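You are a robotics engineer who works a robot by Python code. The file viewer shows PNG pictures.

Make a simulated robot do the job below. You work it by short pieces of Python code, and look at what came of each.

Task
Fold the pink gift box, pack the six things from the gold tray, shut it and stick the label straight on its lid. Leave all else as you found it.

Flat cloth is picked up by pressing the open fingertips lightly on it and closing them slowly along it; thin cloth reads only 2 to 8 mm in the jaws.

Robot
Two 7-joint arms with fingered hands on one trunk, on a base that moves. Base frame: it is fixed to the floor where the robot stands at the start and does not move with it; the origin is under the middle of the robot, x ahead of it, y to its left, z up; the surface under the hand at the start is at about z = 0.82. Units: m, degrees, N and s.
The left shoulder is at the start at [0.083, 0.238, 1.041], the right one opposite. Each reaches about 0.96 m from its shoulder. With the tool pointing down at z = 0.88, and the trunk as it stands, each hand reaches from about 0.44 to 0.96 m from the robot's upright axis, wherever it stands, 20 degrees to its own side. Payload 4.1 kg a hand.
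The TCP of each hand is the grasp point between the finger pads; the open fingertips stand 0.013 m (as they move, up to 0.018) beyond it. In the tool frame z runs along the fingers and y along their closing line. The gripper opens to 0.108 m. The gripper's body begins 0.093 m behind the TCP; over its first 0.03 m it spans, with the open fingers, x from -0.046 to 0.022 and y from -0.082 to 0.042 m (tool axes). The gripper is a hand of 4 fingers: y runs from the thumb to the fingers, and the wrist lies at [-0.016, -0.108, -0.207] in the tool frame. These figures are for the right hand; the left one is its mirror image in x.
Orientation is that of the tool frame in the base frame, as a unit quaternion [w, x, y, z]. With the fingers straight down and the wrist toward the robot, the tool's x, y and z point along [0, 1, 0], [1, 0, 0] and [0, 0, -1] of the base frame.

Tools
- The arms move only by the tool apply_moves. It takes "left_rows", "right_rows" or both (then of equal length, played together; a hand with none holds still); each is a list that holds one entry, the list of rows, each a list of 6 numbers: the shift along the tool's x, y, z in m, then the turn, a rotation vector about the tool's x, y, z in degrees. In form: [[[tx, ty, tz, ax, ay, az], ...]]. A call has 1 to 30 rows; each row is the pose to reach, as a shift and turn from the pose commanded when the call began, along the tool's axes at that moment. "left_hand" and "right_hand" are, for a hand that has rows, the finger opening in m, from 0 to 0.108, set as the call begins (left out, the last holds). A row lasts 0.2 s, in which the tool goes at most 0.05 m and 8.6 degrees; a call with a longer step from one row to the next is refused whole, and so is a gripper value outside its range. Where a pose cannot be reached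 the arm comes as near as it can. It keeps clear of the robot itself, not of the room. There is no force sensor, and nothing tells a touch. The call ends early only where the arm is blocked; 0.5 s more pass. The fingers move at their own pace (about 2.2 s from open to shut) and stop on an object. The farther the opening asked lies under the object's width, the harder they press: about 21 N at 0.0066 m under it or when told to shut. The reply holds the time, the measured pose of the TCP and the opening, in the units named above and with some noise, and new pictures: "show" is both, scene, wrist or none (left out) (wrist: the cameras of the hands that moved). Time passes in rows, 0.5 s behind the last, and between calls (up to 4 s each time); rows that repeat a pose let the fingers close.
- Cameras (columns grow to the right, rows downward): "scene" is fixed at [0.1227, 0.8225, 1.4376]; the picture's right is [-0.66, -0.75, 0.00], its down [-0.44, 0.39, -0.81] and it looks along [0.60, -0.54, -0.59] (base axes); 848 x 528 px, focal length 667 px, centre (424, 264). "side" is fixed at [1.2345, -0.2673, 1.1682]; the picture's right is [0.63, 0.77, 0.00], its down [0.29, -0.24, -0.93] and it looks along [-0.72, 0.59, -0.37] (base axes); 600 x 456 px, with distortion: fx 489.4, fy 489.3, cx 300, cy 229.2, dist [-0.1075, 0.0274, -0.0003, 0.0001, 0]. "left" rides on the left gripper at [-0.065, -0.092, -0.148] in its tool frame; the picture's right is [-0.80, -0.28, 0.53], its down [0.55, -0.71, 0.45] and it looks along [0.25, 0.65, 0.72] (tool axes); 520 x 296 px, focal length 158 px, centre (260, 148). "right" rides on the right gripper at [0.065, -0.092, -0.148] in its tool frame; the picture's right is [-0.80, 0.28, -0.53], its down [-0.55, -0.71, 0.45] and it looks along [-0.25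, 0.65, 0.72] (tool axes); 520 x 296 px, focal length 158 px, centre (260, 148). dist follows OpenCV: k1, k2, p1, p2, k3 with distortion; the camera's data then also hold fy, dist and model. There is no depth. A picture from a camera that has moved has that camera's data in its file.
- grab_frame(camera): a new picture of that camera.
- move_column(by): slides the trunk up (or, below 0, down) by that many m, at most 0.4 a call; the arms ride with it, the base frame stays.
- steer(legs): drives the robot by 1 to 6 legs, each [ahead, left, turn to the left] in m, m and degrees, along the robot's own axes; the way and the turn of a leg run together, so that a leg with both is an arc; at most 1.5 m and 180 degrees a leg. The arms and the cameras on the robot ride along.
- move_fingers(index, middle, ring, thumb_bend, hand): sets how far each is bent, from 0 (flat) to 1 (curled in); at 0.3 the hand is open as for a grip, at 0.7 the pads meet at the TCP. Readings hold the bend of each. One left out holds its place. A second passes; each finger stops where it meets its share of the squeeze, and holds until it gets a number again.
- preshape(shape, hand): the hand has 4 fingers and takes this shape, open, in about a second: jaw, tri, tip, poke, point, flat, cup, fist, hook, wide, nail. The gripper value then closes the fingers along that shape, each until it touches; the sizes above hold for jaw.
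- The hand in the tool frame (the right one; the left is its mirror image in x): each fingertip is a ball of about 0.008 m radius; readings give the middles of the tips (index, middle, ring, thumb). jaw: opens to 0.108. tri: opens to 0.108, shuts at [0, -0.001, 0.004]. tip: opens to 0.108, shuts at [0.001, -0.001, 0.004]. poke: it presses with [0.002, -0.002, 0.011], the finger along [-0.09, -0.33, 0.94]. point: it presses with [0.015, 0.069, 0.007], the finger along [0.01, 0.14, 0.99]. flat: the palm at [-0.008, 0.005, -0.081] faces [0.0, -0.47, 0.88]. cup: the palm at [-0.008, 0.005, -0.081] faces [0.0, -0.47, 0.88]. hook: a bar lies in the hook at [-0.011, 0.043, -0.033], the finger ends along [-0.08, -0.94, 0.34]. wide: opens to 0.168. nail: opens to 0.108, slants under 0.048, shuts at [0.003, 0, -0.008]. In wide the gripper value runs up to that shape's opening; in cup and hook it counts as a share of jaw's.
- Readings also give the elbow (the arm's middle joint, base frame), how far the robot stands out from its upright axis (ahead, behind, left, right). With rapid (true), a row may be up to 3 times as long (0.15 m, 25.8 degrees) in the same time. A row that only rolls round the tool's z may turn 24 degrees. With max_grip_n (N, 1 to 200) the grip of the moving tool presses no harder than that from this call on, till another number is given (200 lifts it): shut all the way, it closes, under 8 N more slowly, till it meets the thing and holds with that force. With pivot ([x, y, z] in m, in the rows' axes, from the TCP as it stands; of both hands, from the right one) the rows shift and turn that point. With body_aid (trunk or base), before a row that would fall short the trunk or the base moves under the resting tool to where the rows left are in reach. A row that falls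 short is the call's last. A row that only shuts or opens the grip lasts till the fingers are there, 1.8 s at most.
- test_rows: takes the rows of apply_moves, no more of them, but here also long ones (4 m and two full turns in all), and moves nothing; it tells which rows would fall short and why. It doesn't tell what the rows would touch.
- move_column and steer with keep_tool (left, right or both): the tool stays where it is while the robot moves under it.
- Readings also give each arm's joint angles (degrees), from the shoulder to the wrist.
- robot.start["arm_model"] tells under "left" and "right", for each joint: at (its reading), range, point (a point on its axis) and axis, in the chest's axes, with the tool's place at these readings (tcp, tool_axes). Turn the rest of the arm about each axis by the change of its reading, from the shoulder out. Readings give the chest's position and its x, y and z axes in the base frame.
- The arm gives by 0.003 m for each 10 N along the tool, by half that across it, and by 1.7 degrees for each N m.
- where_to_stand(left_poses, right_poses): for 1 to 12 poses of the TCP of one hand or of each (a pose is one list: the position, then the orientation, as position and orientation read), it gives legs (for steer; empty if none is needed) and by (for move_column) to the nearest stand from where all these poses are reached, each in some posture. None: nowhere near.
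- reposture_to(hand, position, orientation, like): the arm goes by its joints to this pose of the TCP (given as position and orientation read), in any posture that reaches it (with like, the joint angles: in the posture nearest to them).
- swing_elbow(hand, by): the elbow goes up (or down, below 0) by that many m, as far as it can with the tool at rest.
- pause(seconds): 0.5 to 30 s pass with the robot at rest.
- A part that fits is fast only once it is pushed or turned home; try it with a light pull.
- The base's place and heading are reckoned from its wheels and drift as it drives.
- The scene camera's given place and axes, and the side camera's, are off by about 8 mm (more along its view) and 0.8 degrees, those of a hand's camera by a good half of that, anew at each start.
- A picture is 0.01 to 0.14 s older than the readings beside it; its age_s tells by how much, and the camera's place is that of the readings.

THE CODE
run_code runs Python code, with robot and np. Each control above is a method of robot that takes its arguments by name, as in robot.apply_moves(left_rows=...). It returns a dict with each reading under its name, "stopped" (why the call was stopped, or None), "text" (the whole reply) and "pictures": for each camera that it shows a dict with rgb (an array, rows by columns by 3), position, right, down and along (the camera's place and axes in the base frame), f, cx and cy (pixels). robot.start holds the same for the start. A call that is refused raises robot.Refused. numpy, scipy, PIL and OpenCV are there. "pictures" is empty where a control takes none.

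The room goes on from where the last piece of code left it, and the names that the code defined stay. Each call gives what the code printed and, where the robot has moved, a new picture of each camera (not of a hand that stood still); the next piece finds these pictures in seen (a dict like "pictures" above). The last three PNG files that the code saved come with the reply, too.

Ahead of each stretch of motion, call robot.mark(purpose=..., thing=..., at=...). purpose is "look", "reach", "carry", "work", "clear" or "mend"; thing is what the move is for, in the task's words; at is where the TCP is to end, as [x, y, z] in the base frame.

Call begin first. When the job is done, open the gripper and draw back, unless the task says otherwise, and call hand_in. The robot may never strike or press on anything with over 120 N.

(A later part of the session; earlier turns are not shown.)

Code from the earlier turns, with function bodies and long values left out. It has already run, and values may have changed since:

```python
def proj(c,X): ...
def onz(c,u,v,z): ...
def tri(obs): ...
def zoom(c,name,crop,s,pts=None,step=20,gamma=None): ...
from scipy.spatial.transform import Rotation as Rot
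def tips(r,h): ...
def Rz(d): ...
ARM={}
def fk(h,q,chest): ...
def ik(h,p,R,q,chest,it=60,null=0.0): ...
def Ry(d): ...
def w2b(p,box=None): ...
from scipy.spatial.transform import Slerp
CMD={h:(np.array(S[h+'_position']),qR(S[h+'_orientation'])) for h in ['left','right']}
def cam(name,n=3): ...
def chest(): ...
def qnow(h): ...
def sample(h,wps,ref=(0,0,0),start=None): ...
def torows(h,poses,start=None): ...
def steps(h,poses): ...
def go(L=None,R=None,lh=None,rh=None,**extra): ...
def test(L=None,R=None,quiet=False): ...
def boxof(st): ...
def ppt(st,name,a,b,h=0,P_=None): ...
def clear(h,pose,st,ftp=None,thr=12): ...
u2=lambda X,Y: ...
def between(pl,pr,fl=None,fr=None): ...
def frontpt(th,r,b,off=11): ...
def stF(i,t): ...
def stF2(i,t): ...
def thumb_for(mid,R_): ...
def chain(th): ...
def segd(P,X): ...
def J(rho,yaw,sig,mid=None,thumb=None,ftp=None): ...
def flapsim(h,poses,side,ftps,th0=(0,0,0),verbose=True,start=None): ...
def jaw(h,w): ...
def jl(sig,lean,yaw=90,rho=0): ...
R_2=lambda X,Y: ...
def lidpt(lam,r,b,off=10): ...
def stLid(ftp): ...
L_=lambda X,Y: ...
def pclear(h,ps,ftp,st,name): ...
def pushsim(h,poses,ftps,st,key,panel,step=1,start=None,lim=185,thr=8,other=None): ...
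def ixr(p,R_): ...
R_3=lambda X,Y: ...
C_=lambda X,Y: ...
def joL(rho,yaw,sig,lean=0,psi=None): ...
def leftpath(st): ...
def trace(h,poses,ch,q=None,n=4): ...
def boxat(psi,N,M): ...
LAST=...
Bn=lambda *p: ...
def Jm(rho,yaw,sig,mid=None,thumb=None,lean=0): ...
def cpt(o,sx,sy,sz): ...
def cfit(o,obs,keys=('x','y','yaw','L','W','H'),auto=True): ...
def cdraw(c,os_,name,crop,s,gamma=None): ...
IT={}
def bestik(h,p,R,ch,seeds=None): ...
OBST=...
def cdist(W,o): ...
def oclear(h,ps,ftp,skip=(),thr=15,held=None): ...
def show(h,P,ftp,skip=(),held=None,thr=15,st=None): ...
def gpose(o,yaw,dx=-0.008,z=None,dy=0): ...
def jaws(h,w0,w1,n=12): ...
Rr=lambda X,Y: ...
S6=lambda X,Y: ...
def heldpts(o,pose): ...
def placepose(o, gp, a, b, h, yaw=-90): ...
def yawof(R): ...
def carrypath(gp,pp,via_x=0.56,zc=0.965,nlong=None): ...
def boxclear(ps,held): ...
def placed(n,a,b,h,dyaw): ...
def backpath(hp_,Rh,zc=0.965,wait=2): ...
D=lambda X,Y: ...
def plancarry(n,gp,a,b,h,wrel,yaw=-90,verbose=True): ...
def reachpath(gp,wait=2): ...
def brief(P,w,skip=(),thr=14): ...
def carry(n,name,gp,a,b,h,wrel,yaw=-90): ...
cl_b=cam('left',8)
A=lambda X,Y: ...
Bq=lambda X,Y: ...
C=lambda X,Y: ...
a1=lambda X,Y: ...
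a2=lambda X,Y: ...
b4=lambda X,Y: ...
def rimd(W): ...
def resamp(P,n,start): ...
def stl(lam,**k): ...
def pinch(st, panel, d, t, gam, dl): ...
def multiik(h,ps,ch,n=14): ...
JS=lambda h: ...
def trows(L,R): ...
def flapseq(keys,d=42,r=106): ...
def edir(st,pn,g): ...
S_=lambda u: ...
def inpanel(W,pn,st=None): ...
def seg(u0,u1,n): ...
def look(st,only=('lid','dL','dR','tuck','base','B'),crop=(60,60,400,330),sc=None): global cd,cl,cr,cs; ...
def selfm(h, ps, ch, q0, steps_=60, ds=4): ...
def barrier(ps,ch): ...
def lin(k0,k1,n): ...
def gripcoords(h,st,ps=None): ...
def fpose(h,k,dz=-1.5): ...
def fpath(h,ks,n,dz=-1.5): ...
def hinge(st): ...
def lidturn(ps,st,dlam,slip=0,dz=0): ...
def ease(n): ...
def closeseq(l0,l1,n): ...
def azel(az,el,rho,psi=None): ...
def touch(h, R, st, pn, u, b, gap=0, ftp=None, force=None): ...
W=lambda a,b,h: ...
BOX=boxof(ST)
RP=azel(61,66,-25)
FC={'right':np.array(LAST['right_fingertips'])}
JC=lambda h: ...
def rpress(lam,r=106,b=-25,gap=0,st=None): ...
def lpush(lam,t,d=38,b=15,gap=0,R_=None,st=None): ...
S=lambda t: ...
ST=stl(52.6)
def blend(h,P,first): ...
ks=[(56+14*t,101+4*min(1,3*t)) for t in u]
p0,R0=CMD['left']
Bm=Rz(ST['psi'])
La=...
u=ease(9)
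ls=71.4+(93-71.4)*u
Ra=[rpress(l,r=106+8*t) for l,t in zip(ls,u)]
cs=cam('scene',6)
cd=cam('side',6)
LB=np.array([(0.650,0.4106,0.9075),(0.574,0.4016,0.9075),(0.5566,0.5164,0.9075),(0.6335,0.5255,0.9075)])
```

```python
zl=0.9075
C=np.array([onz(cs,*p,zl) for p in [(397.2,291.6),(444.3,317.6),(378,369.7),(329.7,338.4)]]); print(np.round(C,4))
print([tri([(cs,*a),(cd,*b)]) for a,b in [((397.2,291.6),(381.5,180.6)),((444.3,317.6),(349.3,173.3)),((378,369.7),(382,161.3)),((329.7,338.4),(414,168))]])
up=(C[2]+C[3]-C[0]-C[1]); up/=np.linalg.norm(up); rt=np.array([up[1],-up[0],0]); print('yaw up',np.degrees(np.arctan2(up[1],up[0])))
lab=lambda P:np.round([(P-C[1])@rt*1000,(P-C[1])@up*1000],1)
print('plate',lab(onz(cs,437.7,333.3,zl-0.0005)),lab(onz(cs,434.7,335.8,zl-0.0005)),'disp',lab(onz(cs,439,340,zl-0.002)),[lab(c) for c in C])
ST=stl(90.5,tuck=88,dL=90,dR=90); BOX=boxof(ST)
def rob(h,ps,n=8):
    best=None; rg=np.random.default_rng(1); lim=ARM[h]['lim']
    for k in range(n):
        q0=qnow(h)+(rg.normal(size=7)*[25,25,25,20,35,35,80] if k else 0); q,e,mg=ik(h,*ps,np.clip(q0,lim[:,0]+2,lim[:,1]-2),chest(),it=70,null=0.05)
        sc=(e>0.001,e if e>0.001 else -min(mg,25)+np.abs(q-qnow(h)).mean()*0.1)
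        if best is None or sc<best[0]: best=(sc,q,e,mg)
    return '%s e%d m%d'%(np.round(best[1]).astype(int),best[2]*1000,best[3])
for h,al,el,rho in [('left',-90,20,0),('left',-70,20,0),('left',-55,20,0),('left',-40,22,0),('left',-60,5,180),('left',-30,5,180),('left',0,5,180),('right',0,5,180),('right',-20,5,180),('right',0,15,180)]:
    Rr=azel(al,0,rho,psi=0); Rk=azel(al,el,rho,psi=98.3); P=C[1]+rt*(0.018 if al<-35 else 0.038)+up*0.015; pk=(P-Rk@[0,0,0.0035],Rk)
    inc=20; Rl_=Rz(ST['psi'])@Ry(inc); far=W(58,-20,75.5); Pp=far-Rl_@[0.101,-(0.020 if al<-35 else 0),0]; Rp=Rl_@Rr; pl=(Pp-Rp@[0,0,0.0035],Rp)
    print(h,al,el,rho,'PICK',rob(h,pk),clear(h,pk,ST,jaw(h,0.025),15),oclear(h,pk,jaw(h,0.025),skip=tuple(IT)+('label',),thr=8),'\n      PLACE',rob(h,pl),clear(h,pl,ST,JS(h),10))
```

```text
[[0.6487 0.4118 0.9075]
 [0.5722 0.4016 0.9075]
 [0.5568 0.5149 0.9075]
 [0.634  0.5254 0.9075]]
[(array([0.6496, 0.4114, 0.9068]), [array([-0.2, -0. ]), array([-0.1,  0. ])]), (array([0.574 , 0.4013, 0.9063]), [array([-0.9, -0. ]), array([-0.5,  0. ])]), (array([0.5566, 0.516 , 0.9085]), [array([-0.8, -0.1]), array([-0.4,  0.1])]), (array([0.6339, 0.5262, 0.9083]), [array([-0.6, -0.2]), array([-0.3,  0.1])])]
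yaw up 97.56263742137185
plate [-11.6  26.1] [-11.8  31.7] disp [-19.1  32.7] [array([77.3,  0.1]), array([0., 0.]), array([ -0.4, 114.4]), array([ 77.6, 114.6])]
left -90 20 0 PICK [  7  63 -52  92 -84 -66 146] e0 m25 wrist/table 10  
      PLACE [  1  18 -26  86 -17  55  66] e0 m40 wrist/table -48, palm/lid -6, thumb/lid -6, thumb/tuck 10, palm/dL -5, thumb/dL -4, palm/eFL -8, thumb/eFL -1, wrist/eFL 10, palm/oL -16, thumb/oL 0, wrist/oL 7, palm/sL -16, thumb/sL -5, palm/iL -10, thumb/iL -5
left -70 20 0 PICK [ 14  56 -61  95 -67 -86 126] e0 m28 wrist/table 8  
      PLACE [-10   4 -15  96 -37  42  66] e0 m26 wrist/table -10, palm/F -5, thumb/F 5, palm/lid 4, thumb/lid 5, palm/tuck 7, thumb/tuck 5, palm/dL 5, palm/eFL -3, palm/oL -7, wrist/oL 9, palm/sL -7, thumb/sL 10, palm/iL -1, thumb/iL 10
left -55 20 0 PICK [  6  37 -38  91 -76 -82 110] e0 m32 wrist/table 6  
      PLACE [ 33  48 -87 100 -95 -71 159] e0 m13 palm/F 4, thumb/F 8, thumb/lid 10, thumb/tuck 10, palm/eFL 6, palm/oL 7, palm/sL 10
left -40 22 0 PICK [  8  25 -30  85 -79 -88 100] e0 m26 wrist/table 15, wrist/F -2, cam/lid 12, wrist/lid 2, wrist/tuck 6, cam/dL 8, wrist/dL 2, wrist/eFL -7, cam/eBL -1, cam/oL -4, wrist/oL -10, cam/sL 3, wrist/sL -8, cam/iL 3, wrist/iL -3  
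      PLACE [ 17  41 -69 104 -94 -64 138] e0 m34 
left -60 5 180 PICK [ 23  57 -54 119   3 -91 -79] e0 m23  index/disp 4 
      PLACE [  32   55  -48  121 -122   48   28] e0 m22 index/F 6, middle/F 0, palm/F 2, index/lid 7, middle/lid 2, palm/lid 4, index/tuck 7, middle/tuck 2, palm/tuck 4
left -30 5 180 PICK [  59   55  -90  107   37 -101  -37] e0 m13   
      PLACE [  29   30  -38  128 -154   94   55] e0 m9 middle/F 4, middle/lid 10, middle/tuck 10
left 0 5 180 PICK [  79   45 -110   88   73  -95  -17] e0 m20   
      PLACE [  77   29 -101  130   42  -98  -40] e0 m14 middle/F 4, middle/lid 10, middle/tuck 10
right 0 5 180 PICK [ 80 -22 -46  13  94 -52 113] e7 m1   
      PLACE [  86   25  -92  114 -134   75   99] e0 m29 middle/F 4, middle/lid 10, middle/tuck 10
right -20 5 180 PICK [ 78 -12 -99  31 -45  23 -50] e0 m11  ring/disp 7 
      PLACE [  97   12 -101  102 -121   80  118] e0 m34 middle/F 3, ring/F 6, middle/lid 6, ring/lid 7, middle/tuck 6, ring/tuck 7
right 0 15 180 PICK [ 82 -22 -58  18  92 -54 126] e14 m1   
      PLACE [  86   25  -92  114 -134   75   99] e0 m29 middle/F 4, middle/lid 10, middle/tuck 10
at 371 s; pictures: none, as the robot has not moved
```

```python
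C0=np.array([0.573,0.4015,0.9068]); LYAW=97.8; up=np.array([np.cos(np.radians(LYAW)),np.sin(np.radians(LYAW)),0]); rt=np.array([up[1],-up[0],0])
AL=-8
def pickpose(back=0,dz=0,el=4,s=13.5,al=None):
    R_=azel(AL if al is None else al,el,180,psi=LYAW); P=C0+rt*0.0375+up*(s-back)/1000+[0,0,dz/1000]; return P-R_@[0,0,0.0035],R_
pk=pickpose(); R0=CMD['left'][1]
rv=Rot.from_matrix(pk[1]@R0.T).as_rotvec(); print(np.degrees(np.linalg.norm(rv)),rv/np.linalg.norm(rv))
def travel(n=26):
    pre=pickpose(back=45,dz=4,el=10); sl=Slerp([0,1],Rot.from_matrix([R0,pre[1]])); S=lambda t:sl(t).as_matrix()
    return sample('left',[(np.array([0.47,0.21,1.01]),S(0.22),5),(np.array([0.54,0.30,1.02]),S(0.52),7),(np.array([0.595,0.345,0.97]),S(0.82),7),(pre[0],pre[1],5)])
La=travel()
T=trace('left',La,chest())
for k,(a,t) in enumerate(zip(La,T)):
    if k%2: print(k,np.round(a[0],3),np.round(a[1][:,2],2),np.round(a[1][:,1],2),np.round(t).astype(int),clear('left',a,ST,jaw('left',0.026),30),oclear('left',a,jaw('left',0.026),skip=tuple(IT),thr=25))
print(test(La))
```

```text
156.09345490529788 [ 0.5804  0.7391 -0.3418]
1 [0.445 0.154 0.99 ] [ 0.62  0.19 -0.76] [0.76 0.08 0.64] [ -8  12 -48 139 -59 -75  43   0   5]  
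3 [0.461 0.193 1.006] [ 0.5   0.24 -0.83] [ 0.86 -0.07  0.5 ] [ -3   6 -37 143 -41 -83  15  19   1]  
5 [0.479 0.226 1.012] [ 0.39  0.32 -0.87] [ 0.92 -0.2   0.34] [  5  -2 -23 143 -28 -95  -9  24   1]  
7 [0.5   0.255 1.016] [ 0.27  0.4  -0.87] [ 0.94 -0.32  0.15] [  15   -2  -13  143  -21 -107  -23    0    1]  
9 [0.521 0.28  1.019] [ 0.17  0.5  -0.85] [ 0.91 -0.4  -0.05] [  23   -5   -3  135  -20 -114  -40    2    1]  
11 [0.54 0.3  1.02] [ 0.08  0.59 -0.8 ] [ 0.85 -0.46 -0.26] [  33  -14   10  125  -31 -114  -64    1    1]  
13 [0.558 0.315 1.014] [ 0.01  0.69 -0.72] [ 0.75 -0.48 -0.45] [  37  -16   15  116  -37 -113  -76    0    2]  
15 [0.575 0.328 0.998] [-0.04  0.78 -0.62] [ 0.62 -0.47 -0.63] [  40  -16   18  106  -43 -110  -85    0    5]  
17 [0.589 0.339 0.979] [-0.06  0.86 -0.51] [ 0.46 -0.43 -0.78] [  40  -16   19   96  -49 -107  -91    0    7]  
19 [0.6   0.351 0.96 ] [-0.06  0.92 -0.39] [ 0.3  -0.36 -0.88] [  40  -15   19   88  -53 -105  -96    0    8]  
21 [0.608 0.362 0.938] [-0.04  0.96 -0.28] [ 0.15 -0.27 -0.95] [  39  -13   18   80  -56 -102  -98    0   10]  
23 [0.614 0.372 0.911] [ 0.    0.98 -0.17] [-0.   -0.17 -0.98] [  37  -11   16   71  -59 -100 -100    0   12]  
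left 24 [0.026 6.717]
left hand would fall short: row 4, 5, 6, 7, 8, 9, 10, 11, 12, 13, 14, 15, 16, 17, 18, 19, 20, 21, 22, 23, 24 (row 4: joint 4 at its end (1 is at the shoulder); short by 0.016 m and 5.0 degrees; another posture of the arm reaches the last pose; with body_aid the robot looks for a place from which the rows are in reach)
False
at 371 s; pictures: scene, side
```

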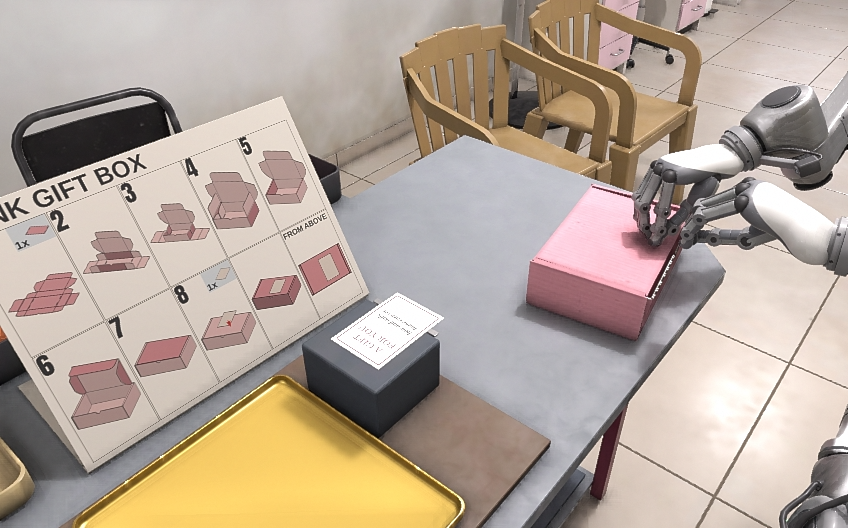

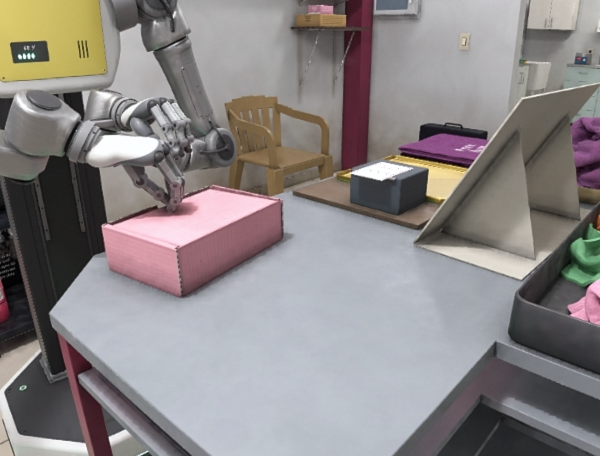

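```python
def placepose(inc=22,dz=0,al=None,s=13.5,b=-20,a=57.5,yaw=0):
    Rl_=Rz(ST['psi']+yaw)@Ry(inc); R_=Rl_@azel(AL if al is None else al,0,180,psi=0); P=W(a,b,75.5+dz)-Rl_@[0.115-s/1000,0,0]; return P-R_@[0,0,0.0035],R_
for nm_,ps,q0 in (('pick',pk,[79,45,-110,88,73,-95,-17]),('place',placepose(),[77,29,-101,130,42,-98,-40])):
    S_=selfm('left',ps,chest(),q0,45,6); print(nm_)
    for s in S_[::5]: print('  ',np.round(s[:7]).astype(int),np.round(s[7:10],2),round(s[10]))
```

```text
pick
   [  42  -20   42   70  -82  -80 -105] [0.32 0.1  0.98] 3
   [  36  -11   22   70  -67  -92 -102] [0.31 0.15 0.95] 12
   [  32   -1    4   72  -50 -103  -96] [0.3  0.21 0.94] 12
   [  31   10  -13   75  -32 -112  -87] [0.31 0.28 0.94] 3
   [  33   20  -28   79  -14 -119  -75] [0.32 0.33 0.96] -4
   [  37   30  -43   83    6 -121  -61] [0.33 0.38 1.  ] -6
   [  44   39  -58   87   24 -120  -47] [0.35 0.42 1.05] -5
   [  54   45  -74   91   41 -114  -35] [0.38 0.44 1.11] 1
   [  66   48  -93   93   55 -105  -25] [0.4  0.44 1.18] 10
   [  82   45 -117   94   69  -90  -17] [0.44 0.4  1.25] 25
   [  93   38 -136   94   80  -76  -13] [0.46 0.34 1.3 ] 11
   [ 101   27 -153   94   92  -60  -12] [0.47 0.26 1.33] -6
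   [ 105   14 -168   93  108  -45  -16] [0.47 0.18 1.33] -21
   [ 105    2 -180   91  127  -34  -26] [0.46 0.11 1.31] -33
   [ 103   -7 -190   88  149  -30  -41] [0.44 0.07 1.28] -43
   [  99  -14 -199   84  170  -30  -57] [0.43 0.04 1.24] -52
   [  94  -19 -211   79  191  -33  -72] [0.41 0.03 1.21] -64
   [  88  -24 -226   76  211  -38  -85] [0.39 0.02 1.17] -79
place
   [ -31  -66  -30  112  -61  -65 -188] [ 0.07 -0.12  1.1 ] -43
   [ -13  -53  -24  113  -55  -79 -178] [ 0.07 -0.07  1.02] -30
   [  -3  -36  -28  115  -46  -93 -165] [0.09 0.   0.95] -13
   [   6  -20  -36  118  -35 -105 -149] [0.13 0.09 0.9 ] 3
   [  14   -6  -44  121  -21 -114 -132] [0.18 0.17 0.89] 1
   [  23    6  -53  124   -7 -118 -113] [0.24 0.24 0.9 ] -3
   [  33   17  -62  128    8 -117  -94] [0.31 0.3  0.95] -2
   [  46   26  -73  130   21 -113  -76] [0.37 0.34 1.02] 2
   [  61   32  -87  132   31 -103  -60] [0.42 0.35 1.11] 12
   [  81   34 -105  134   38  -89  -42] [0.46 0.33 1.22] 10
   [  97   30 -120  134   40  -75  -29] [0.47 0.27 1.32] 10
   [ 111   21 -134  133   38  -60  -14] [0.46 0.2  1.39] 11
   [ 123   11 -145  132   32  -47    3] [0.42 0.12 1.44] 2
   [ 131    0 -154  129   21  -35   22] [0.38 0.04 1.46] -7
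   [ 137   -9 -160  126    6  -28   43] [ 0.34 -0.01  1.45] -13
   [ 142  -16 -163  122  -11  -23   66] [ 0.3  -0.05  1.44] -16
   [ 145  -23 -165  119  -28  -22   89] [ 0.27 -0.08  1.42] -18
   [ 150  -32 -167  116  -44  -23  112] [ 0.23 -0.11  1.39] -20
at 371 s; pictures: none, as the robot has not moved
```

```python
pre=pickpose(back=42,dz=6,el=9)
qp,e,mg=ik('left',*pre,[80,46,-114,95,67,-92,-18],chest(),it=80,null=0.05); print(np.round(qp),e,mg)
q0=qnow('left')
for t in np.linspace(0,1,13):
    q=q0+(qp-q0)*t; p,R_,pts,_=fk('left',q,chest())
    print(round(t,2),np.round(p,3),np.round(R_[:,2],2),np.round(R_[:,1],2),np.round(pts[3],2),clear('left',(p,R_),ST,jaw('left',0.026),30),oclear('left',(p,R_),jaw('left',0.026),skip=tuple(IT),thr=25))
```

```text
[  81.   45. -110.   95.   71.  -93.  -18.] 1.3949480553730206e-15 22.415674590601625
0.0 [0.429 0.108 0.971] [ 0.73  0.15 -0.67] [0.63 0.24 0.74] [0.12 0.35 0.89]  
0.08 [0.449 0.082 0.932] [ 0.65  0.17 -0.74] [0.75 0.01 0.66] [0.16 0.36 0.9 ] thumb/F 26 
0.17 [0.465 0.067 0.893] [ 0.57  0.24 -0.79] [ 0.82 -0.22  0.52] [0.2  0.37 0.91] index/F 2, middle/F 9, ring/F 17, thumb/F 9, index/lid -5, middle/lid 1, ring/lid 10, thumb/lid 23, index/tuck -5, middle/tuck 2, ring/tuck 12, thumb/tuck 20 
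0.25 [0.479 0.064 0.857] [ 0.5   0.34 -0.8 ] [ 0.84 -0.42  0.34] [0.24 0.38 0.93] index/table 29, thumb/table 20, index/base 25, thumb/base 18, index/F -6, middle/F 14, palm/F 25, ring/F 22, thumb/F -3, index/lid -5, middle/lid -9, ring/lid -9, index/tuck -10, middle/tuck 3, ring/tuck 10, thumb/tuck 5 
0.33 [0.495 0.074 0.826] [ 0.44  0.46 -0.77] [ 0.81 -0.57  0.13] [0.28 0.38 0.96] index/table -8, middle/table 3, ring/table 18, thumb/table -6, index/base -7, middle/base 0, ring/base 15, thumb/base -9, index/F -11, middle/F -4, palm/F -7, ring/F 14, thumb/F -9, index/lid 8, middle/lid -11, palm/lid -1, ring/lid -11, index/tuck -11, middle/tuck -10, palm/tuck -1, ring/tuck 7, thumb/tuck -9 
0.42 [0.512 0.097 0.802] [ 0.4   0.58 -0.71] [ 0.76 -0.65 -0.1 ] [0.31 0.39 0.98] index/table -10, middle/table -9, palm/table 14, ring/table -8, thumb/table -9, index/base -10, middle/base -10, palm/base 10, ring/base -7, thumb/base -10, index/F -5, middle/F 9, palm/F -17, ring/F 25, thumb/F -10, middle/lid 13, palm/lid -14, ring/lid -2, thumb/lid 21, index/tuck -12, middle/tuck 0, palm/tuck -17, ring/tuck 15, thumb/tuck -9 
0.5 [0.531 0.129 0.788] [ 0.36  0.69 -0.62] [ 0.68 -0.65 -0.34] [0.34 0.39 1.01] index/table -11, middle/table -10, palm/table -15, ring/table -9, thumb/table -10, index/base -10, middle/base -10, palm/base -14, ring/base -10, thumb/base -10, index/F 18, palm/F -16, thumb/F -14, wrist/F 11, palm/lid -19, ring/lid 27, thumb/lid 14, wrist/lid 21, index/tuck 13, middle/tuck 26, palm/tuck -15, thumb/tuck -16, wrist/tuck 21 
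0.58 [0.55  0.168 0.784] [ 0.32  0.79 -0.52] [ 0.59 -0.6  -0.55] [0.37 0.39 1.05] index/table -11, middle/table -11, palm/table -16, ring/table -10, thumb/table -10, index/base 9, middle/base -8, palm/base -12, ring/base -11, thumb/base -9, cam/F 14, palm/F -11, thumb/F 19, wrist/F -12, cam/lid 25, palm/lid -21, thumb/lid 21, wrist/lid -8, cam/tuck 25, palm/tuck -21, thumb/tuck 11, wrist/tuck -8, thumb/dL 17, thumb/eFL 25, thumb/eBL 24, thumb/oL 24, thumb/iL 19 
0.67 [0.57  0.212 0.792] [ 0.28  0.87 -0.42] [ 0.48 -0.5  -0.72] [0.39 0.39 1.09] index/table -11, middle/table -11, palm/table -16, ring/table -11, thumb/table -9, index/base 14, middle/base 1, palm/base -16, ring/base -12, thumb/base -9, cam/F -12, palm/F 28, wrist/F 9, palm/B 17, ring/B 12, thumb/B 25, cam/lid -3, palm/lid -20, thumb/lid 20, wrist/lid -9, cam/tuck -3, palm/tuck 17, wrist/tuck 2, cam/dL 28, thumb/dL -9, cam/eFL 23, thumb/eFL 14, thumb/eBL -7, cam/oL 27, ring/oL 29, thumb/oL -6, cam/sL 26, cam/iL 25, ring/iL 29, thumb/iL -9 
0.75 [0.587 0.257 0.81 ] [ 0.23  0.92 -0.32] [ 0.37 -0.38 -0.85] [0.41 0.4  1.12] index/table -11, middle/table -11, palm/table -16, ring/table -11, thumb/table -1, index/base 6, middle/base -3, palm/base -15, ring/base -10, thumb/base 22, cam/F -2, index/B 25, middle/B 9, palm/B -16, ring/B -12, thumb/B 17, cam/lid -6, palm/lid -18, thumb/lid 8, wrist/lid 1, cam/tuck -6, cam/dL -2, palm/dL 18, thumb/dL -13, cam/eFL 2, thumb/eFL 30, index/eBL 28, middle/eBL 28, palm/eBL 27, ring/eBL 27, thumb/eBL -11, cam/oL 2, index/oL 25, middle/oL 24, palm/oL 30, ring/oL 26, thumb/oL -13, cam/sL -3, palm/sL 23, thumb/sL 16, cam/iL -3, index/iL 25, middle/iL 29, palm/iL 23, thumb/iL -15 
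0.83 [0.601 0.301 0.838] [ 0.16  0.96 -0.24] [ 0.25 -0.27 -0.93] [0.42 0.4  1.16] index/table -10, middle/table -10, palm/table -12, ring/table -10, thumb/table 29, index/base -11, middle/base -2, palm/base -15, ring/base 20, index/B -5, middle/B -6, palm/B -16, ring/B 16, thumb/B 0, cam/lid 28, palm/lid -19, thumb/lid -13, wrist/lid 19, cam/dL 30, index/dL 22, middle/dL 30, palm/dL -14, thumb/dL -15, cam/eFL 29, index/eBL -8, middle/eBL 4, palm/eBL -11, ring/eBL 25, thumb/eBL -15, cam/oL 26, index/oL -10, middle/oL 5, palm/oL -9, ring/oL 26, thumb/oL -15, cam/sL 26, palm/sL -4, thumb/sL -13, cam/iL 26, index/iL -11, middle/iL 7, palm/iL -15, ring/iL 28, thumb/iL -15 
0.92 [0.61  0.341 0.873] [ 0.09  0.98 -0.18] [ 0.12 -0.19 -0.97] [0.43 0.4  1.21] index/table 12, middle/table 4, palm/table 19, ring/table 13, palm/base 27, index/B 19, middle/B 21, palm/B -3, thumb/B 18, palm/lid 5, thumb/lid 24, palm/dL 5, thumb/dL 24, index/eBL 19, middle/eBL 21, palm/eBL -2, thumb/eBL 19, index/oL 17, middle/oL 20, palm/oL -5, thumb/oL 17, palm/sL -4, thumb/sL 18, index/iL 25, middle/iL 29, palm/iL 2, thumb/iL 22 
1.0 [0.614 0.375 0.913] [ 0.    0.99 -0.16] [-0.   -0.16 -0.99] [0.44 0.4  1.25]  index/label 24
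at 371 s; pictures: none, as the robot has not moved
```

```python
R0=CMD['left'][1]; sl=Slerp([0,1],Rot.from_matrix([R0,pre[1]])); S=lambda t:sl(t).as_matrix()
def travel(w):
    return sample('left',[(np.array(p),S(t),n) for p,t,n in w]+[(pre[0],pre[1],4)])
cands={'A':[((0.51,0.17,0.985),0.15,4),((0.60,0.25,0.99),0.45,6),((0.625,0.335,0.965),0.83,8)],
       'B':[((0.53,0.20,0.98),0.12,4),((0.63,0.27,0.98),0.45,7),((0.635,0.34,0.96),0.83,8)]}
lift=[pickpose(),pickpose(back=10,dz=45,el=22)]
def carry(n=8):
    a=lift[-1]; b=placepose(dz=35); s_=Slerp([0,1],Rot.from_matrix([a[1],b[1]]))
    return sample('left',[(np.array([0.60,0.33,0.985]),s_(0.2).as_matrix(),n//4),(np.array([0.56,0.17,0.99]),s_(0.7).as_matrix(),n//2),(b[0],b[1],n//4)],start=a)+[placepose()]
for k,w in cands.items():
    La=travel(w); print(k,len(La),np.round(steps('left',La),3))
    print(robot.test_rows(left_rows=[torows('left',La)])['text'])
    print(trows(La[1::2]+[pre]+lift+carry(),None))
    T=trace('left',La,chest()); print(np.round(T[2::3]).astype(int))
    print([c for c in [clear('left',a,ST,jaw('left',0.026),20) for a in La] if c])
```

```text
A 22 [0.027 7.661]
every row is in reach
left fingertips at the last pose, as now bent (base frame): [[0.612, 0.379, 0.906], [0.625, 0.377, 0.913], [0.641, 0.374, 0.908], [0.612, 0.378, 0.917]]
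left hand would fall short: row 22, 23 (row 22: the arm would meet the other arm; short by 0.026 m and 134.0 degrees; another posture of the arm reaches the last pose; with body_aid the robot looks for a place from which the rows are in reach)
[[  -2   10  -42  134  -50  -75   37    0   10]
 [  11    8  -28  134  -26  -89    9    0   10]
 [  23    9  -17  124  -11 -103  -12    0   12]
 [  31    8  -12  113   -8 -114  -32    0    1]
 [  39  -10    9   97  -35 -109  -71    0    6]
 [  42  -13   18   83  -50 -104  -89    0   10]
 [  39  -12   18   74  -58 -100  -98    0   11]]
[]
B 23 [0.039 7.278]
every row is in reach
left fingertips at the last pose, as now bent (base frame): [[0.612, 0.379, 0.906], [0.625, 0.377, 0.913], [0.641, 0.374, 0.908], [0.612, 0.378, 0.917]]
left hand would fall short: row 22, 23 (row 22: the arm would meet the other arm; short by 0.025 m and 130.0 degrees; another posture of the arm reaches the last pose; with body_aid the robot looks for a place from which the rows are in reach)
[[  -2   15  -39  133  -48  -72   44    0   11]
 [  10   17  -27  131  -23  -82   20    0   13]
 [  23   20  -22  123   -5  -95    3    0   20]
 [  37   41  -37  118   21 -101    9    0   14]
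 [  70   60  -81  114   52  -85   19    0   30]
 [  81   55  -97  106   65  -85    4    0   30]
 [  83   49 -105   98   70  -90  -10    0   25]]
[]
at 371 s; pictures: scene, side
```

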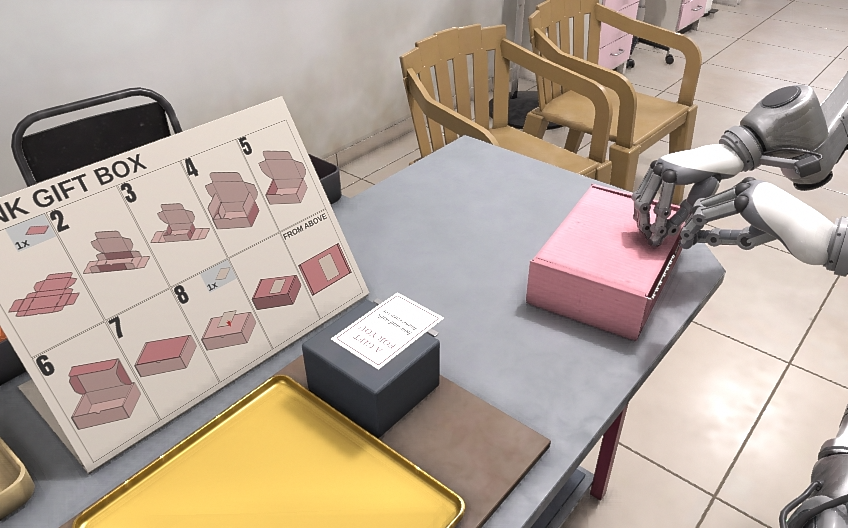

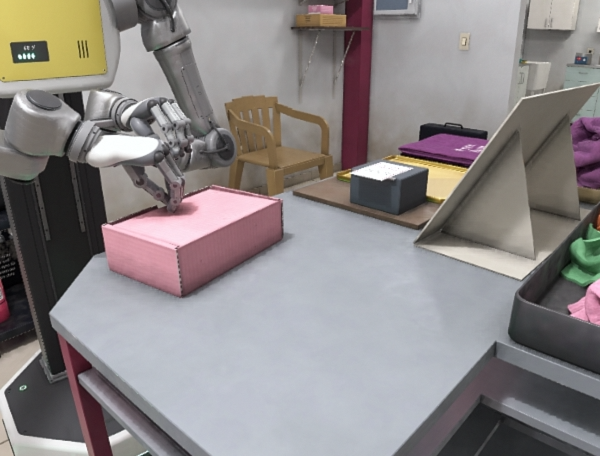

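```python
La=travel(cands['B'])
RP2=azel(75,66,-15)
pr0=CMD['right'][0]; hov=(W(58,-82,125),RP2); s2_=Slerp([0,1],Rot.from_matrix([RP,RP2]))
Ra=sample('right',[(pr0+[0.002,-0.002,0.022],RP,3),(W(5,-50,128),s2_(0.5).as_matrix(),3),(hov[0],hov[1],4)])
print([between(a,b,jaw('left',0.026),FC['right']) for a,b in zip(La,Ra+[Ra[-1]]*20)])
pin=(W(50,-20,88),RP2)
full=La[1::2]+[pre]+lift+carry(); fullR=(Ra+[Ra[-1]]*20)[1::2][:len(La[1::2])]; fullR+= [hov]*(len(full)-len(fullR))
wd=placepose(s=-35)
print(trows(full+[full[-1],wd],fullR+[pin,pin]),between(placepose(),pin))
print(test(La,Ra))
```

```text
[56, 61, 76, 95, 109, 122, 130, 138, 144, 147, 148, 151, 154, 157, 162, 167, 164, 155, 142, 131, 118, 107, 99]
left hand would fall short: row 22, 23, 24, 25 (row 22: the arm would meet the robot's body; short by 0.017 m and 88.0 degrees; another posture of the arm reaches the last pose; with body_aid the robot looks for a place from which the rows are in reach) 58
left 23 [0.039 7.278]
right 23 [0.031 3.915]
every row is in reach
True
at 371 s; pictures: scene, side
```

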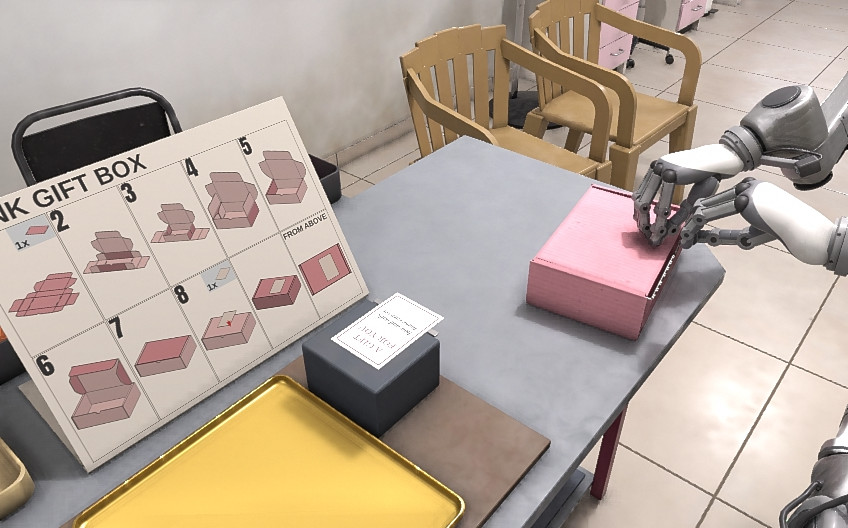

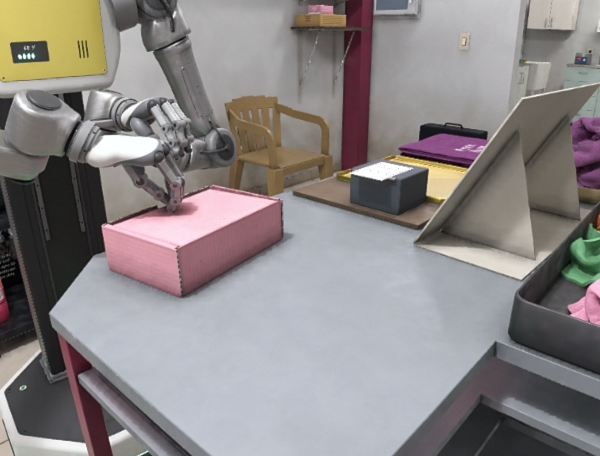

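```python
def fulltest(w,al,show=False):
    global pre,sl,AL,lift
    AL=al; pre=pickpose(back=42,dz=6,el=9); sl=Slerp([0,1],Rot.from_matrix([R0,pre[1]])); La=travel(w)
    lift=[pickpose(),pickpose(back=10,dz=45,el=22)]
    A=La[1::2]+[pre]+lift+carry(12); A=A+[placepose(s=-35)]
    B=(Ra+[Ra[-1]]*20)[1::2][:len(La[1::2])]; B+=[hov]*(len(A)-len(B)-2)+[pin,pin]
    return len(A),trows(A,B)[:200]
cands['C']=[((0.55,0.20,0.98),0.10,4),((0.68,0.28,0.98),0.45,7),((0.66,0.345,0.96),0.83,8)]
cands['D']=[((0.52,0.17,0.975),0.10,4),((0.65,0.20,0.97),0.45,7),((0.65,0.30,0.965),0.83,8)]
for k in 'BCD':
    for al in (-8,-20,-30):
        print(k,al,fulltest(cands[k],al))
S_=selfm('left',CMD['left'],chest(),qnow('left'),30,6)
for s in S_[::4]: print('  ',np.round(s[:7]).astype(int),np.round(s[7:10],2),round(s[10]))
```

```text
B -8 (28, "left hand would fall short: row 25, 26, 27, 28 (row 25: the arm would meet the robot's body; short by 0.01 m and 79.0 degrees; another posture of the arm reaches the last pose; with body_aid the robot")
B -20 (28, "left hand would fall short: row 25, 26, 27, 28 (row 25: the arm would meet the robot's body; short by 0.01 m and 77.0 degrees; another posture of the arm reaches the last pose; with body_aid the robot")
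B -30 (28, "left hand would fall short: row 24, 25, 26, 27, 28 (row 24: the arm would meet the robot's body; short by 0.007 m and 66.0 degrees; another posture of the arm reaches the last pose; with body_aid the ")
C -8 (28, "left hand would fall short: row 25, 26, 27, 28 (row 25: the arm would meet the robot's body; short by 0.01 m and 79.0 degrees; another posture of the arm reaches the last pose; with body_aid the robot")
C -20 (28, "left hand would fall short: row 25, 26, 27, 28 (row 25: the arm would meet the robot's body; short by 0.01 m and 77.0 degrees; another posture of the arm reaches the last pose; with body_aid the robot")
C -30 (28, "left hand would fall short: row 24, 25, 26, 27, 28 (row 24: the arm would meet the robot's body; short by 0.007 m and 66.0 degrees; another posture of the arm reaches the last pose; with body_aid the ")
D -8 (28, "left hand would fall short: row 25, 26, 27, 28 (row 25: the arm would meet the robot's body; short by 0.01 m and 79.0 degrees; another posture of the arm reaches the last pose; with body_aid the robot")
D -20 (28, "left hand would fall short: row 25, 26, 27, 28 (row 25: the arm would meet the robot's body; short by 0.009 m and 77.0 degrees; another posture of the arm reaches the last pose; with body_aid the robo")
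D -30 (28, "left hand would fall short: row 24, 25, 26, 27, 28 (row 24: the arm would meet the robot's body; short by 0.007 m and 66.0 degrees; another posture of the arm reaches the last pose; with body_aid the ")
   [  75   19 -135  142   10 -153  167] [0.46 0.26 1.15] -38
   [  69   22 -131  139   -6 -152  151] [0.44 0.29 1.12] -37
   [  63   25 -125  136  -21 -149  135] [0.42 0.32 1.09] -34
   [  55   28 -118  134  -34 -144  120] [0.39 0.34 1.05] -29
   [  46   30 -108  132  -46 -136  106] [0.35 0.37 1.01] -21
   [  35   30  -97  131  -56 -126   95] [0.3  0.38 0.97] -11
   [  23   29  -85  130  -64 -113   86] [0.23 0.39 0.93] 2
   [  11   25  -74  129  -69 -100   79] [0.16 0.37 0.9 ] 15
   [ -4  17 -61 128 -75 -81  72] [0.06 0.32 0.87] 16
   [-15   8 -52 128 -79 -65  67] [-0.01  0.26  0.87] 16
   [-26  -2 -44 127 -83 -48  64] [-0.07  0.19  0.89] 17
   [-36 -14 -39 126 -87 -32  61] [-0.11  0.11  0.93] 9
   [-46 -26 -35 126 -92 -15  61] [-0.12  0.03  0.98] -3
   [ -53  -33  -32  126 -105   -3   71] [-0.12 -0.01  1.01] -10
   [ -54  -34  -29  127 -121    1   89] [-0.12 -0.01  1.02] -11
at 371 s; pictures: scene, side
```

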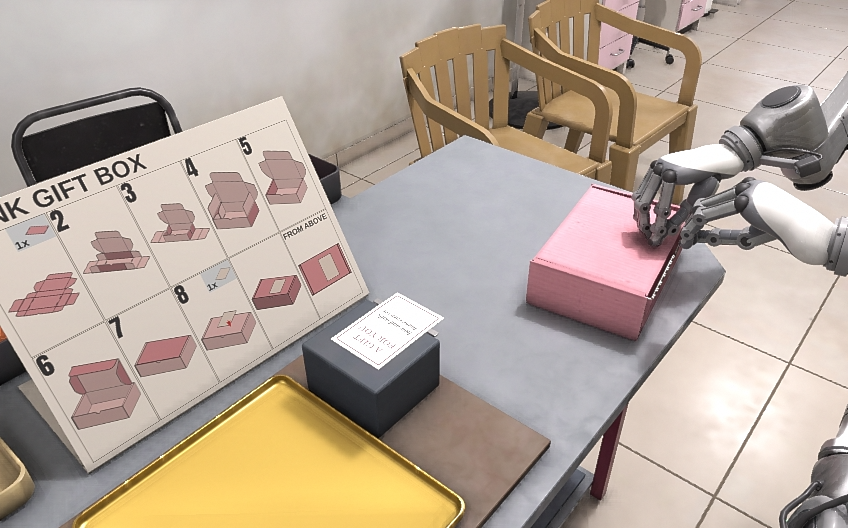

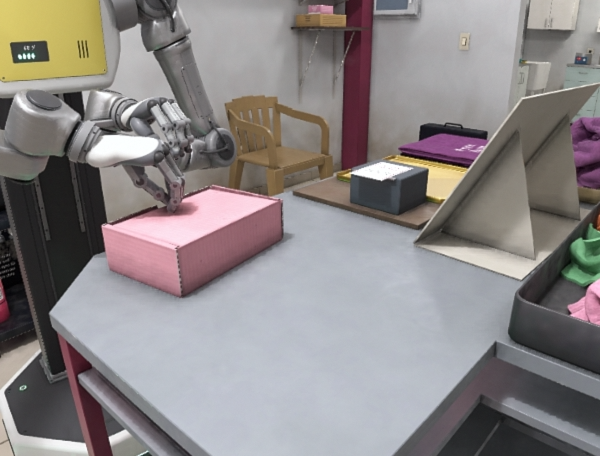

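```python
def torows(h,poses,start=None):
    p0,R0_=start or CMD[h]; out=[]; prev=np.zeros(3)
    for p,R in poses:
        v=np.degrees(Rot.from_matrix(R0_.T@R).as_rotvec()); n=np.linalg.norm(v)
        if n>1e-6:
            v2=v*(n-360)/n
            if np.linalg.norm(v2-prev)<np.linalg.norm(v-prev): v=v2
        prev=v; out.append([float(x) for x in np.r_[R0_.T@(p-p0),v]])
    return out
for k in 'AB':
    for al in (-8,-20):
        print(k,al,fulltest(cands[k],al))
```

```text
A -8 (28, 'every row is in reach')
A -20 (28, 'every row is in reach')
B -8 (28, 'every row is in reach')
B -20 (28, 'every row is in reach')
at 371 s; pictures: scene, side
```

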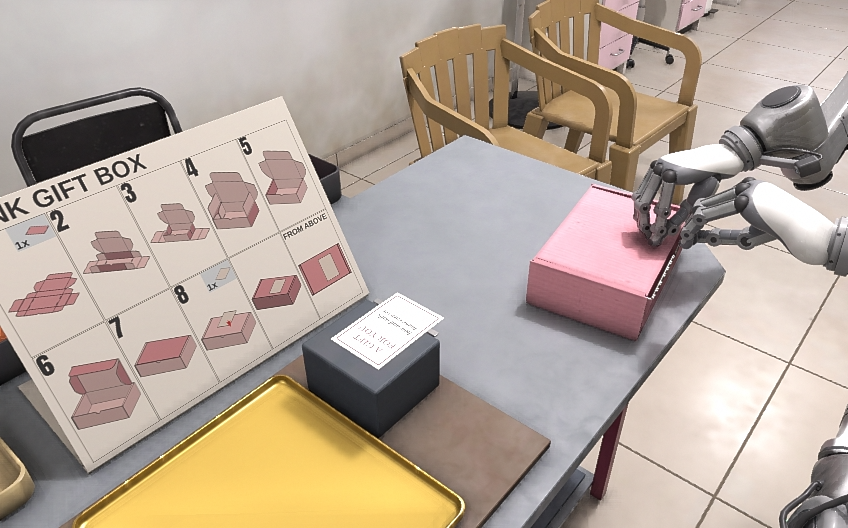

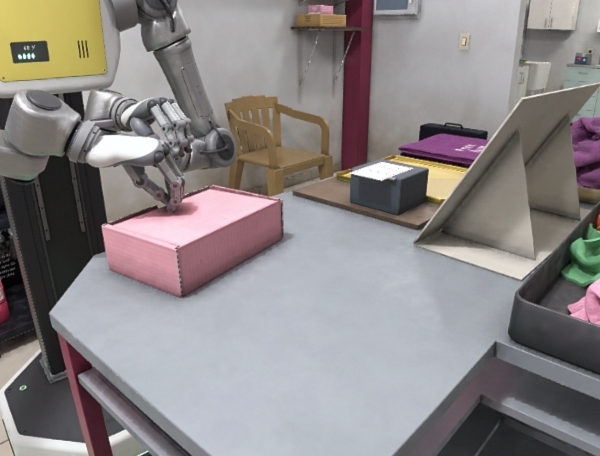

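```python
print(fulltest(cands['B'],-8)); La=travel(cands['B'])
if test(La,Ra,quiet=True):
    robot.mark(purpose='reach',thing='label',at=[float(v) for v in pickpose()[0]])
    r=go(La[:3],Ra[:3],lh=0.024)
    look(ST,sc=(500,150,730,350),crop=(80,130,320,310),only=['lid','base','B','F'])
```

```text
(28, 'every row is in reach')
t 372.7 stopped None chest [0.0049, 0.0005, 1.2459]
  left p [0.5096 0.1825 0.9801] err mm [ 0.3 -0.3  1.2] deg [-0.3 -0.  -0.1] w 0.0222 jaw [0.61, 0.61, 0.61, 0.62] q [12.6, 34.0, -55.7, 135.1, -45.1, -89.3, 64.6] elb [0.1733, 0.4295, 0.9275]
  right p [0.5071 0.058  0.9243] err mm [ 0.2  0.7 -0.7] deg [ 0.1  0.1 -0.1] w 0.0 jaw [0.68, 0.72, 0.71, 0.7] q [61.6, 46.8, -93.8, 120.3, -3.6, -29.7, 87.6] elb [0.3939, -0.437, 1.1446]
at 374 s; pictures: scene, right, left, side, d.png, s.png, w.png
```

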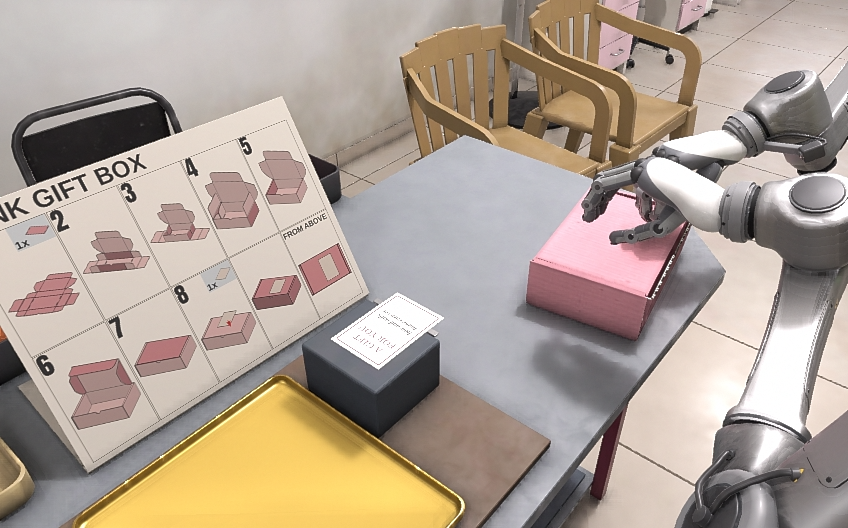

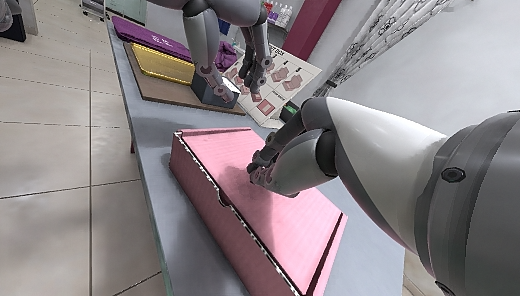

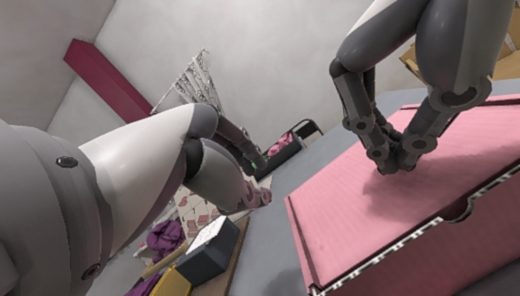

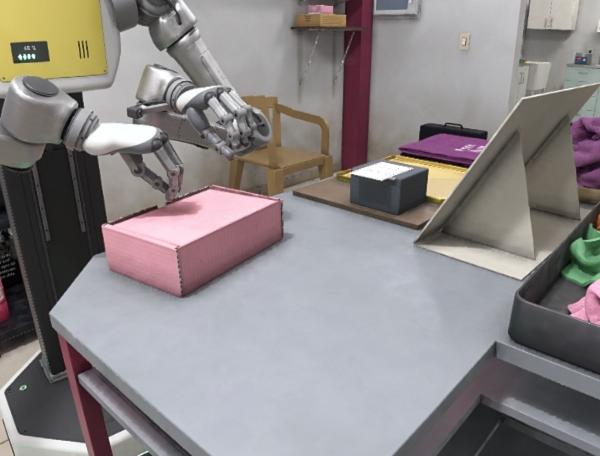

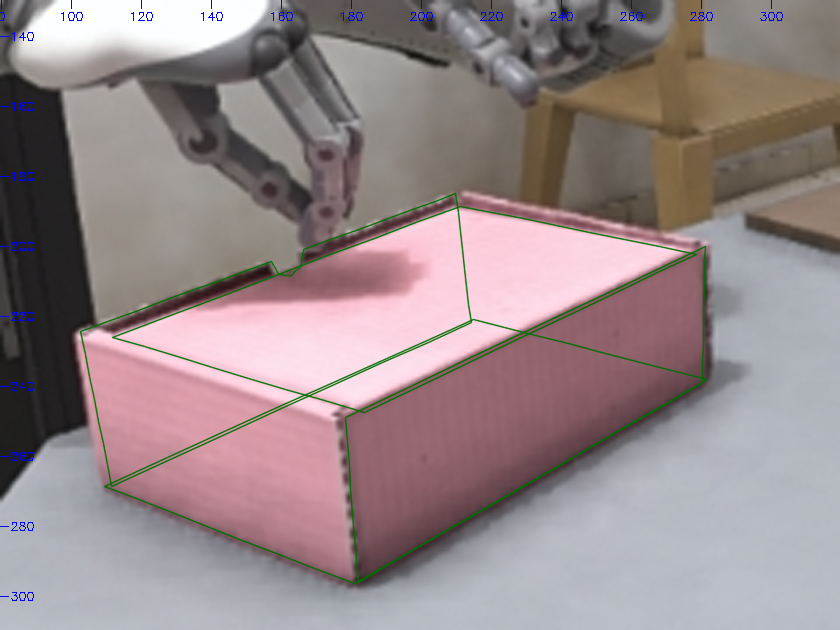

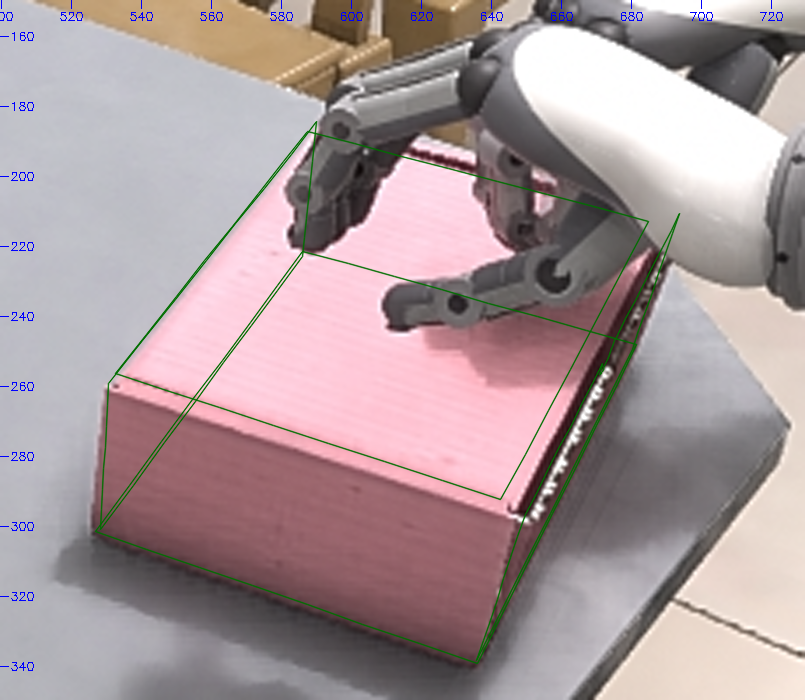

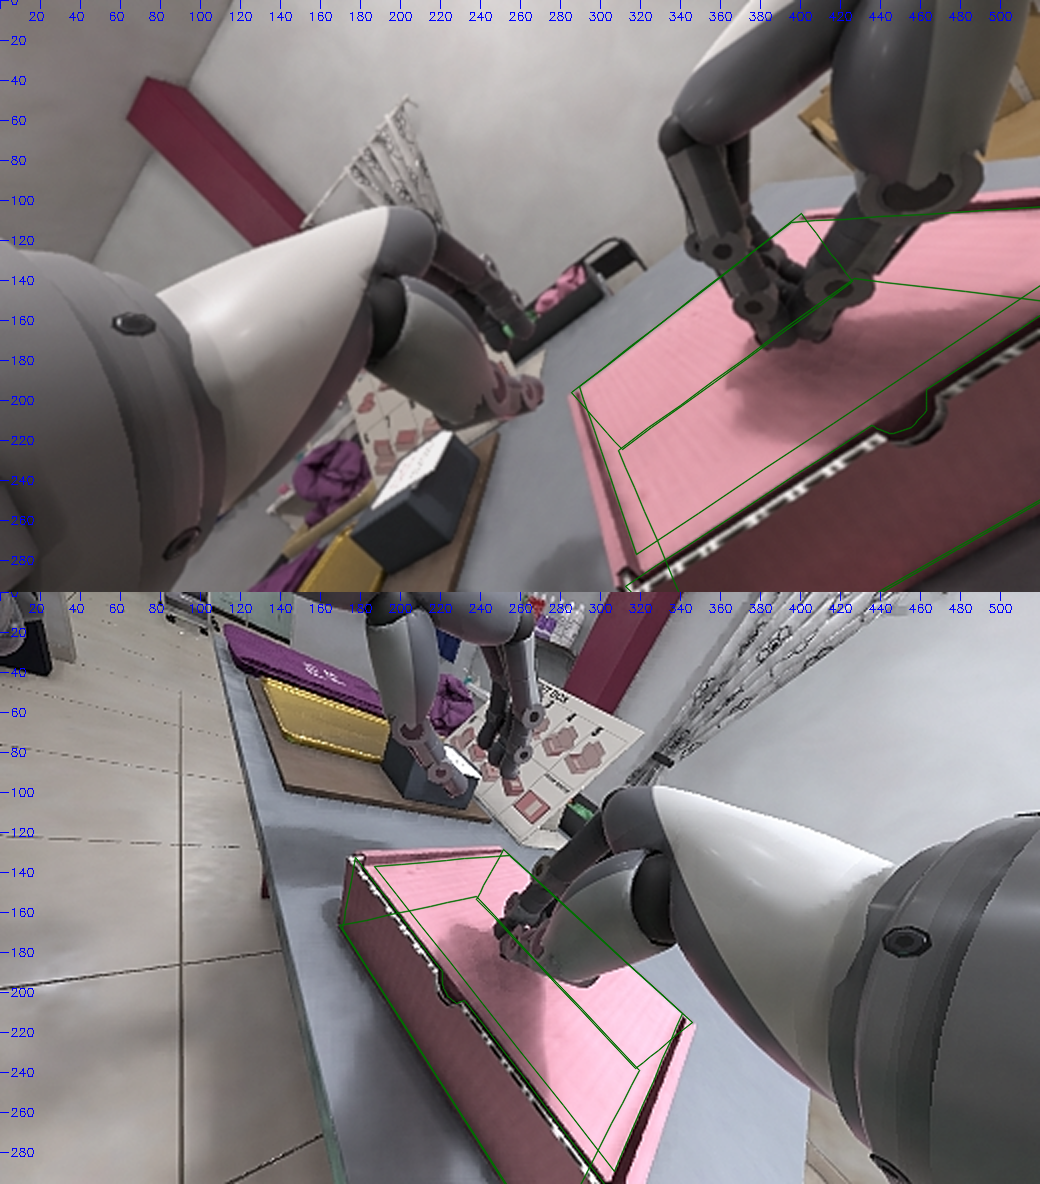

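```python
if test(La[3:],Ra[3:],quiet=True):
    r=go(La[3:],Ra[3:])
    cs=cam('scene',4); cd=cam('side',4); cl=cam('left',4); cr=cam('right',3)
    LB=np.array([C0,C0+rt*0.0772,C0+rt*0.0772+up*0.115,C0+up*0.115,C0+up*0.0261-rt*0.0116])
    zoom(cl,'w.png',(100,40,460,296),3.2,pts=proj(cl,LB))
    zoom(cs,'s.png',(300,200,560,400),4,pts=proj(cs,np.vstack([LB,tips(LAST,'left')])))
    zoom(cd,'d.png',(270,110,440,230),6,pts=proj(cd,np.vstack([LB,tips(LAST,'left')])))
    print(LAST['left_fingertips'],[lab(t) for t in tips(LAST,'left')],tips(LAST,'left')[:,2])
```

```text
t 378.2 stopped None chest [0.0057, 0.0017, 1.2486]
  left p [0.6157 0.3764 0.9136] err mm [1.7 1.5 0.3] deg [-0.2 -0.   0. ] w 0.0225 jaw [0.61, 0.61, 0.61, 0.62] q [69.1, 46.5, -91.9, 95.0, 60.3, -104.4, -22.5] elb [0.4174, 0.4248, 1.1913]
  right p [0.6331 0.0229 0.9494] err mm [0.2 1.8 1. ] deg [-0.   0.1  0. ] w 0.0 jaw [0.68, 0.72, 0.71, 0.7] q [76.9, 45.5, -102.6, 88.4, 3.6, 20.1, 78.4] elb [0.4313, -0.404, 1.2275]
[[-0.0087, 0.019, 0.0048], [0.0103, 0.0198, 0.0035], [0.0275, 0.0196, -0.0005], [0.0002, -0.0207, 0.0033]] [array([ 31.3, -28. ]), array([ 50., -32.]), array([ 66.5, -38.2]), array([ 40.8, -24.4])] [0.8941 0.8935 0.8943 0.9335]
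at 382 s; pictures: scene, right, left, side, w.png, s.png, d.png
```

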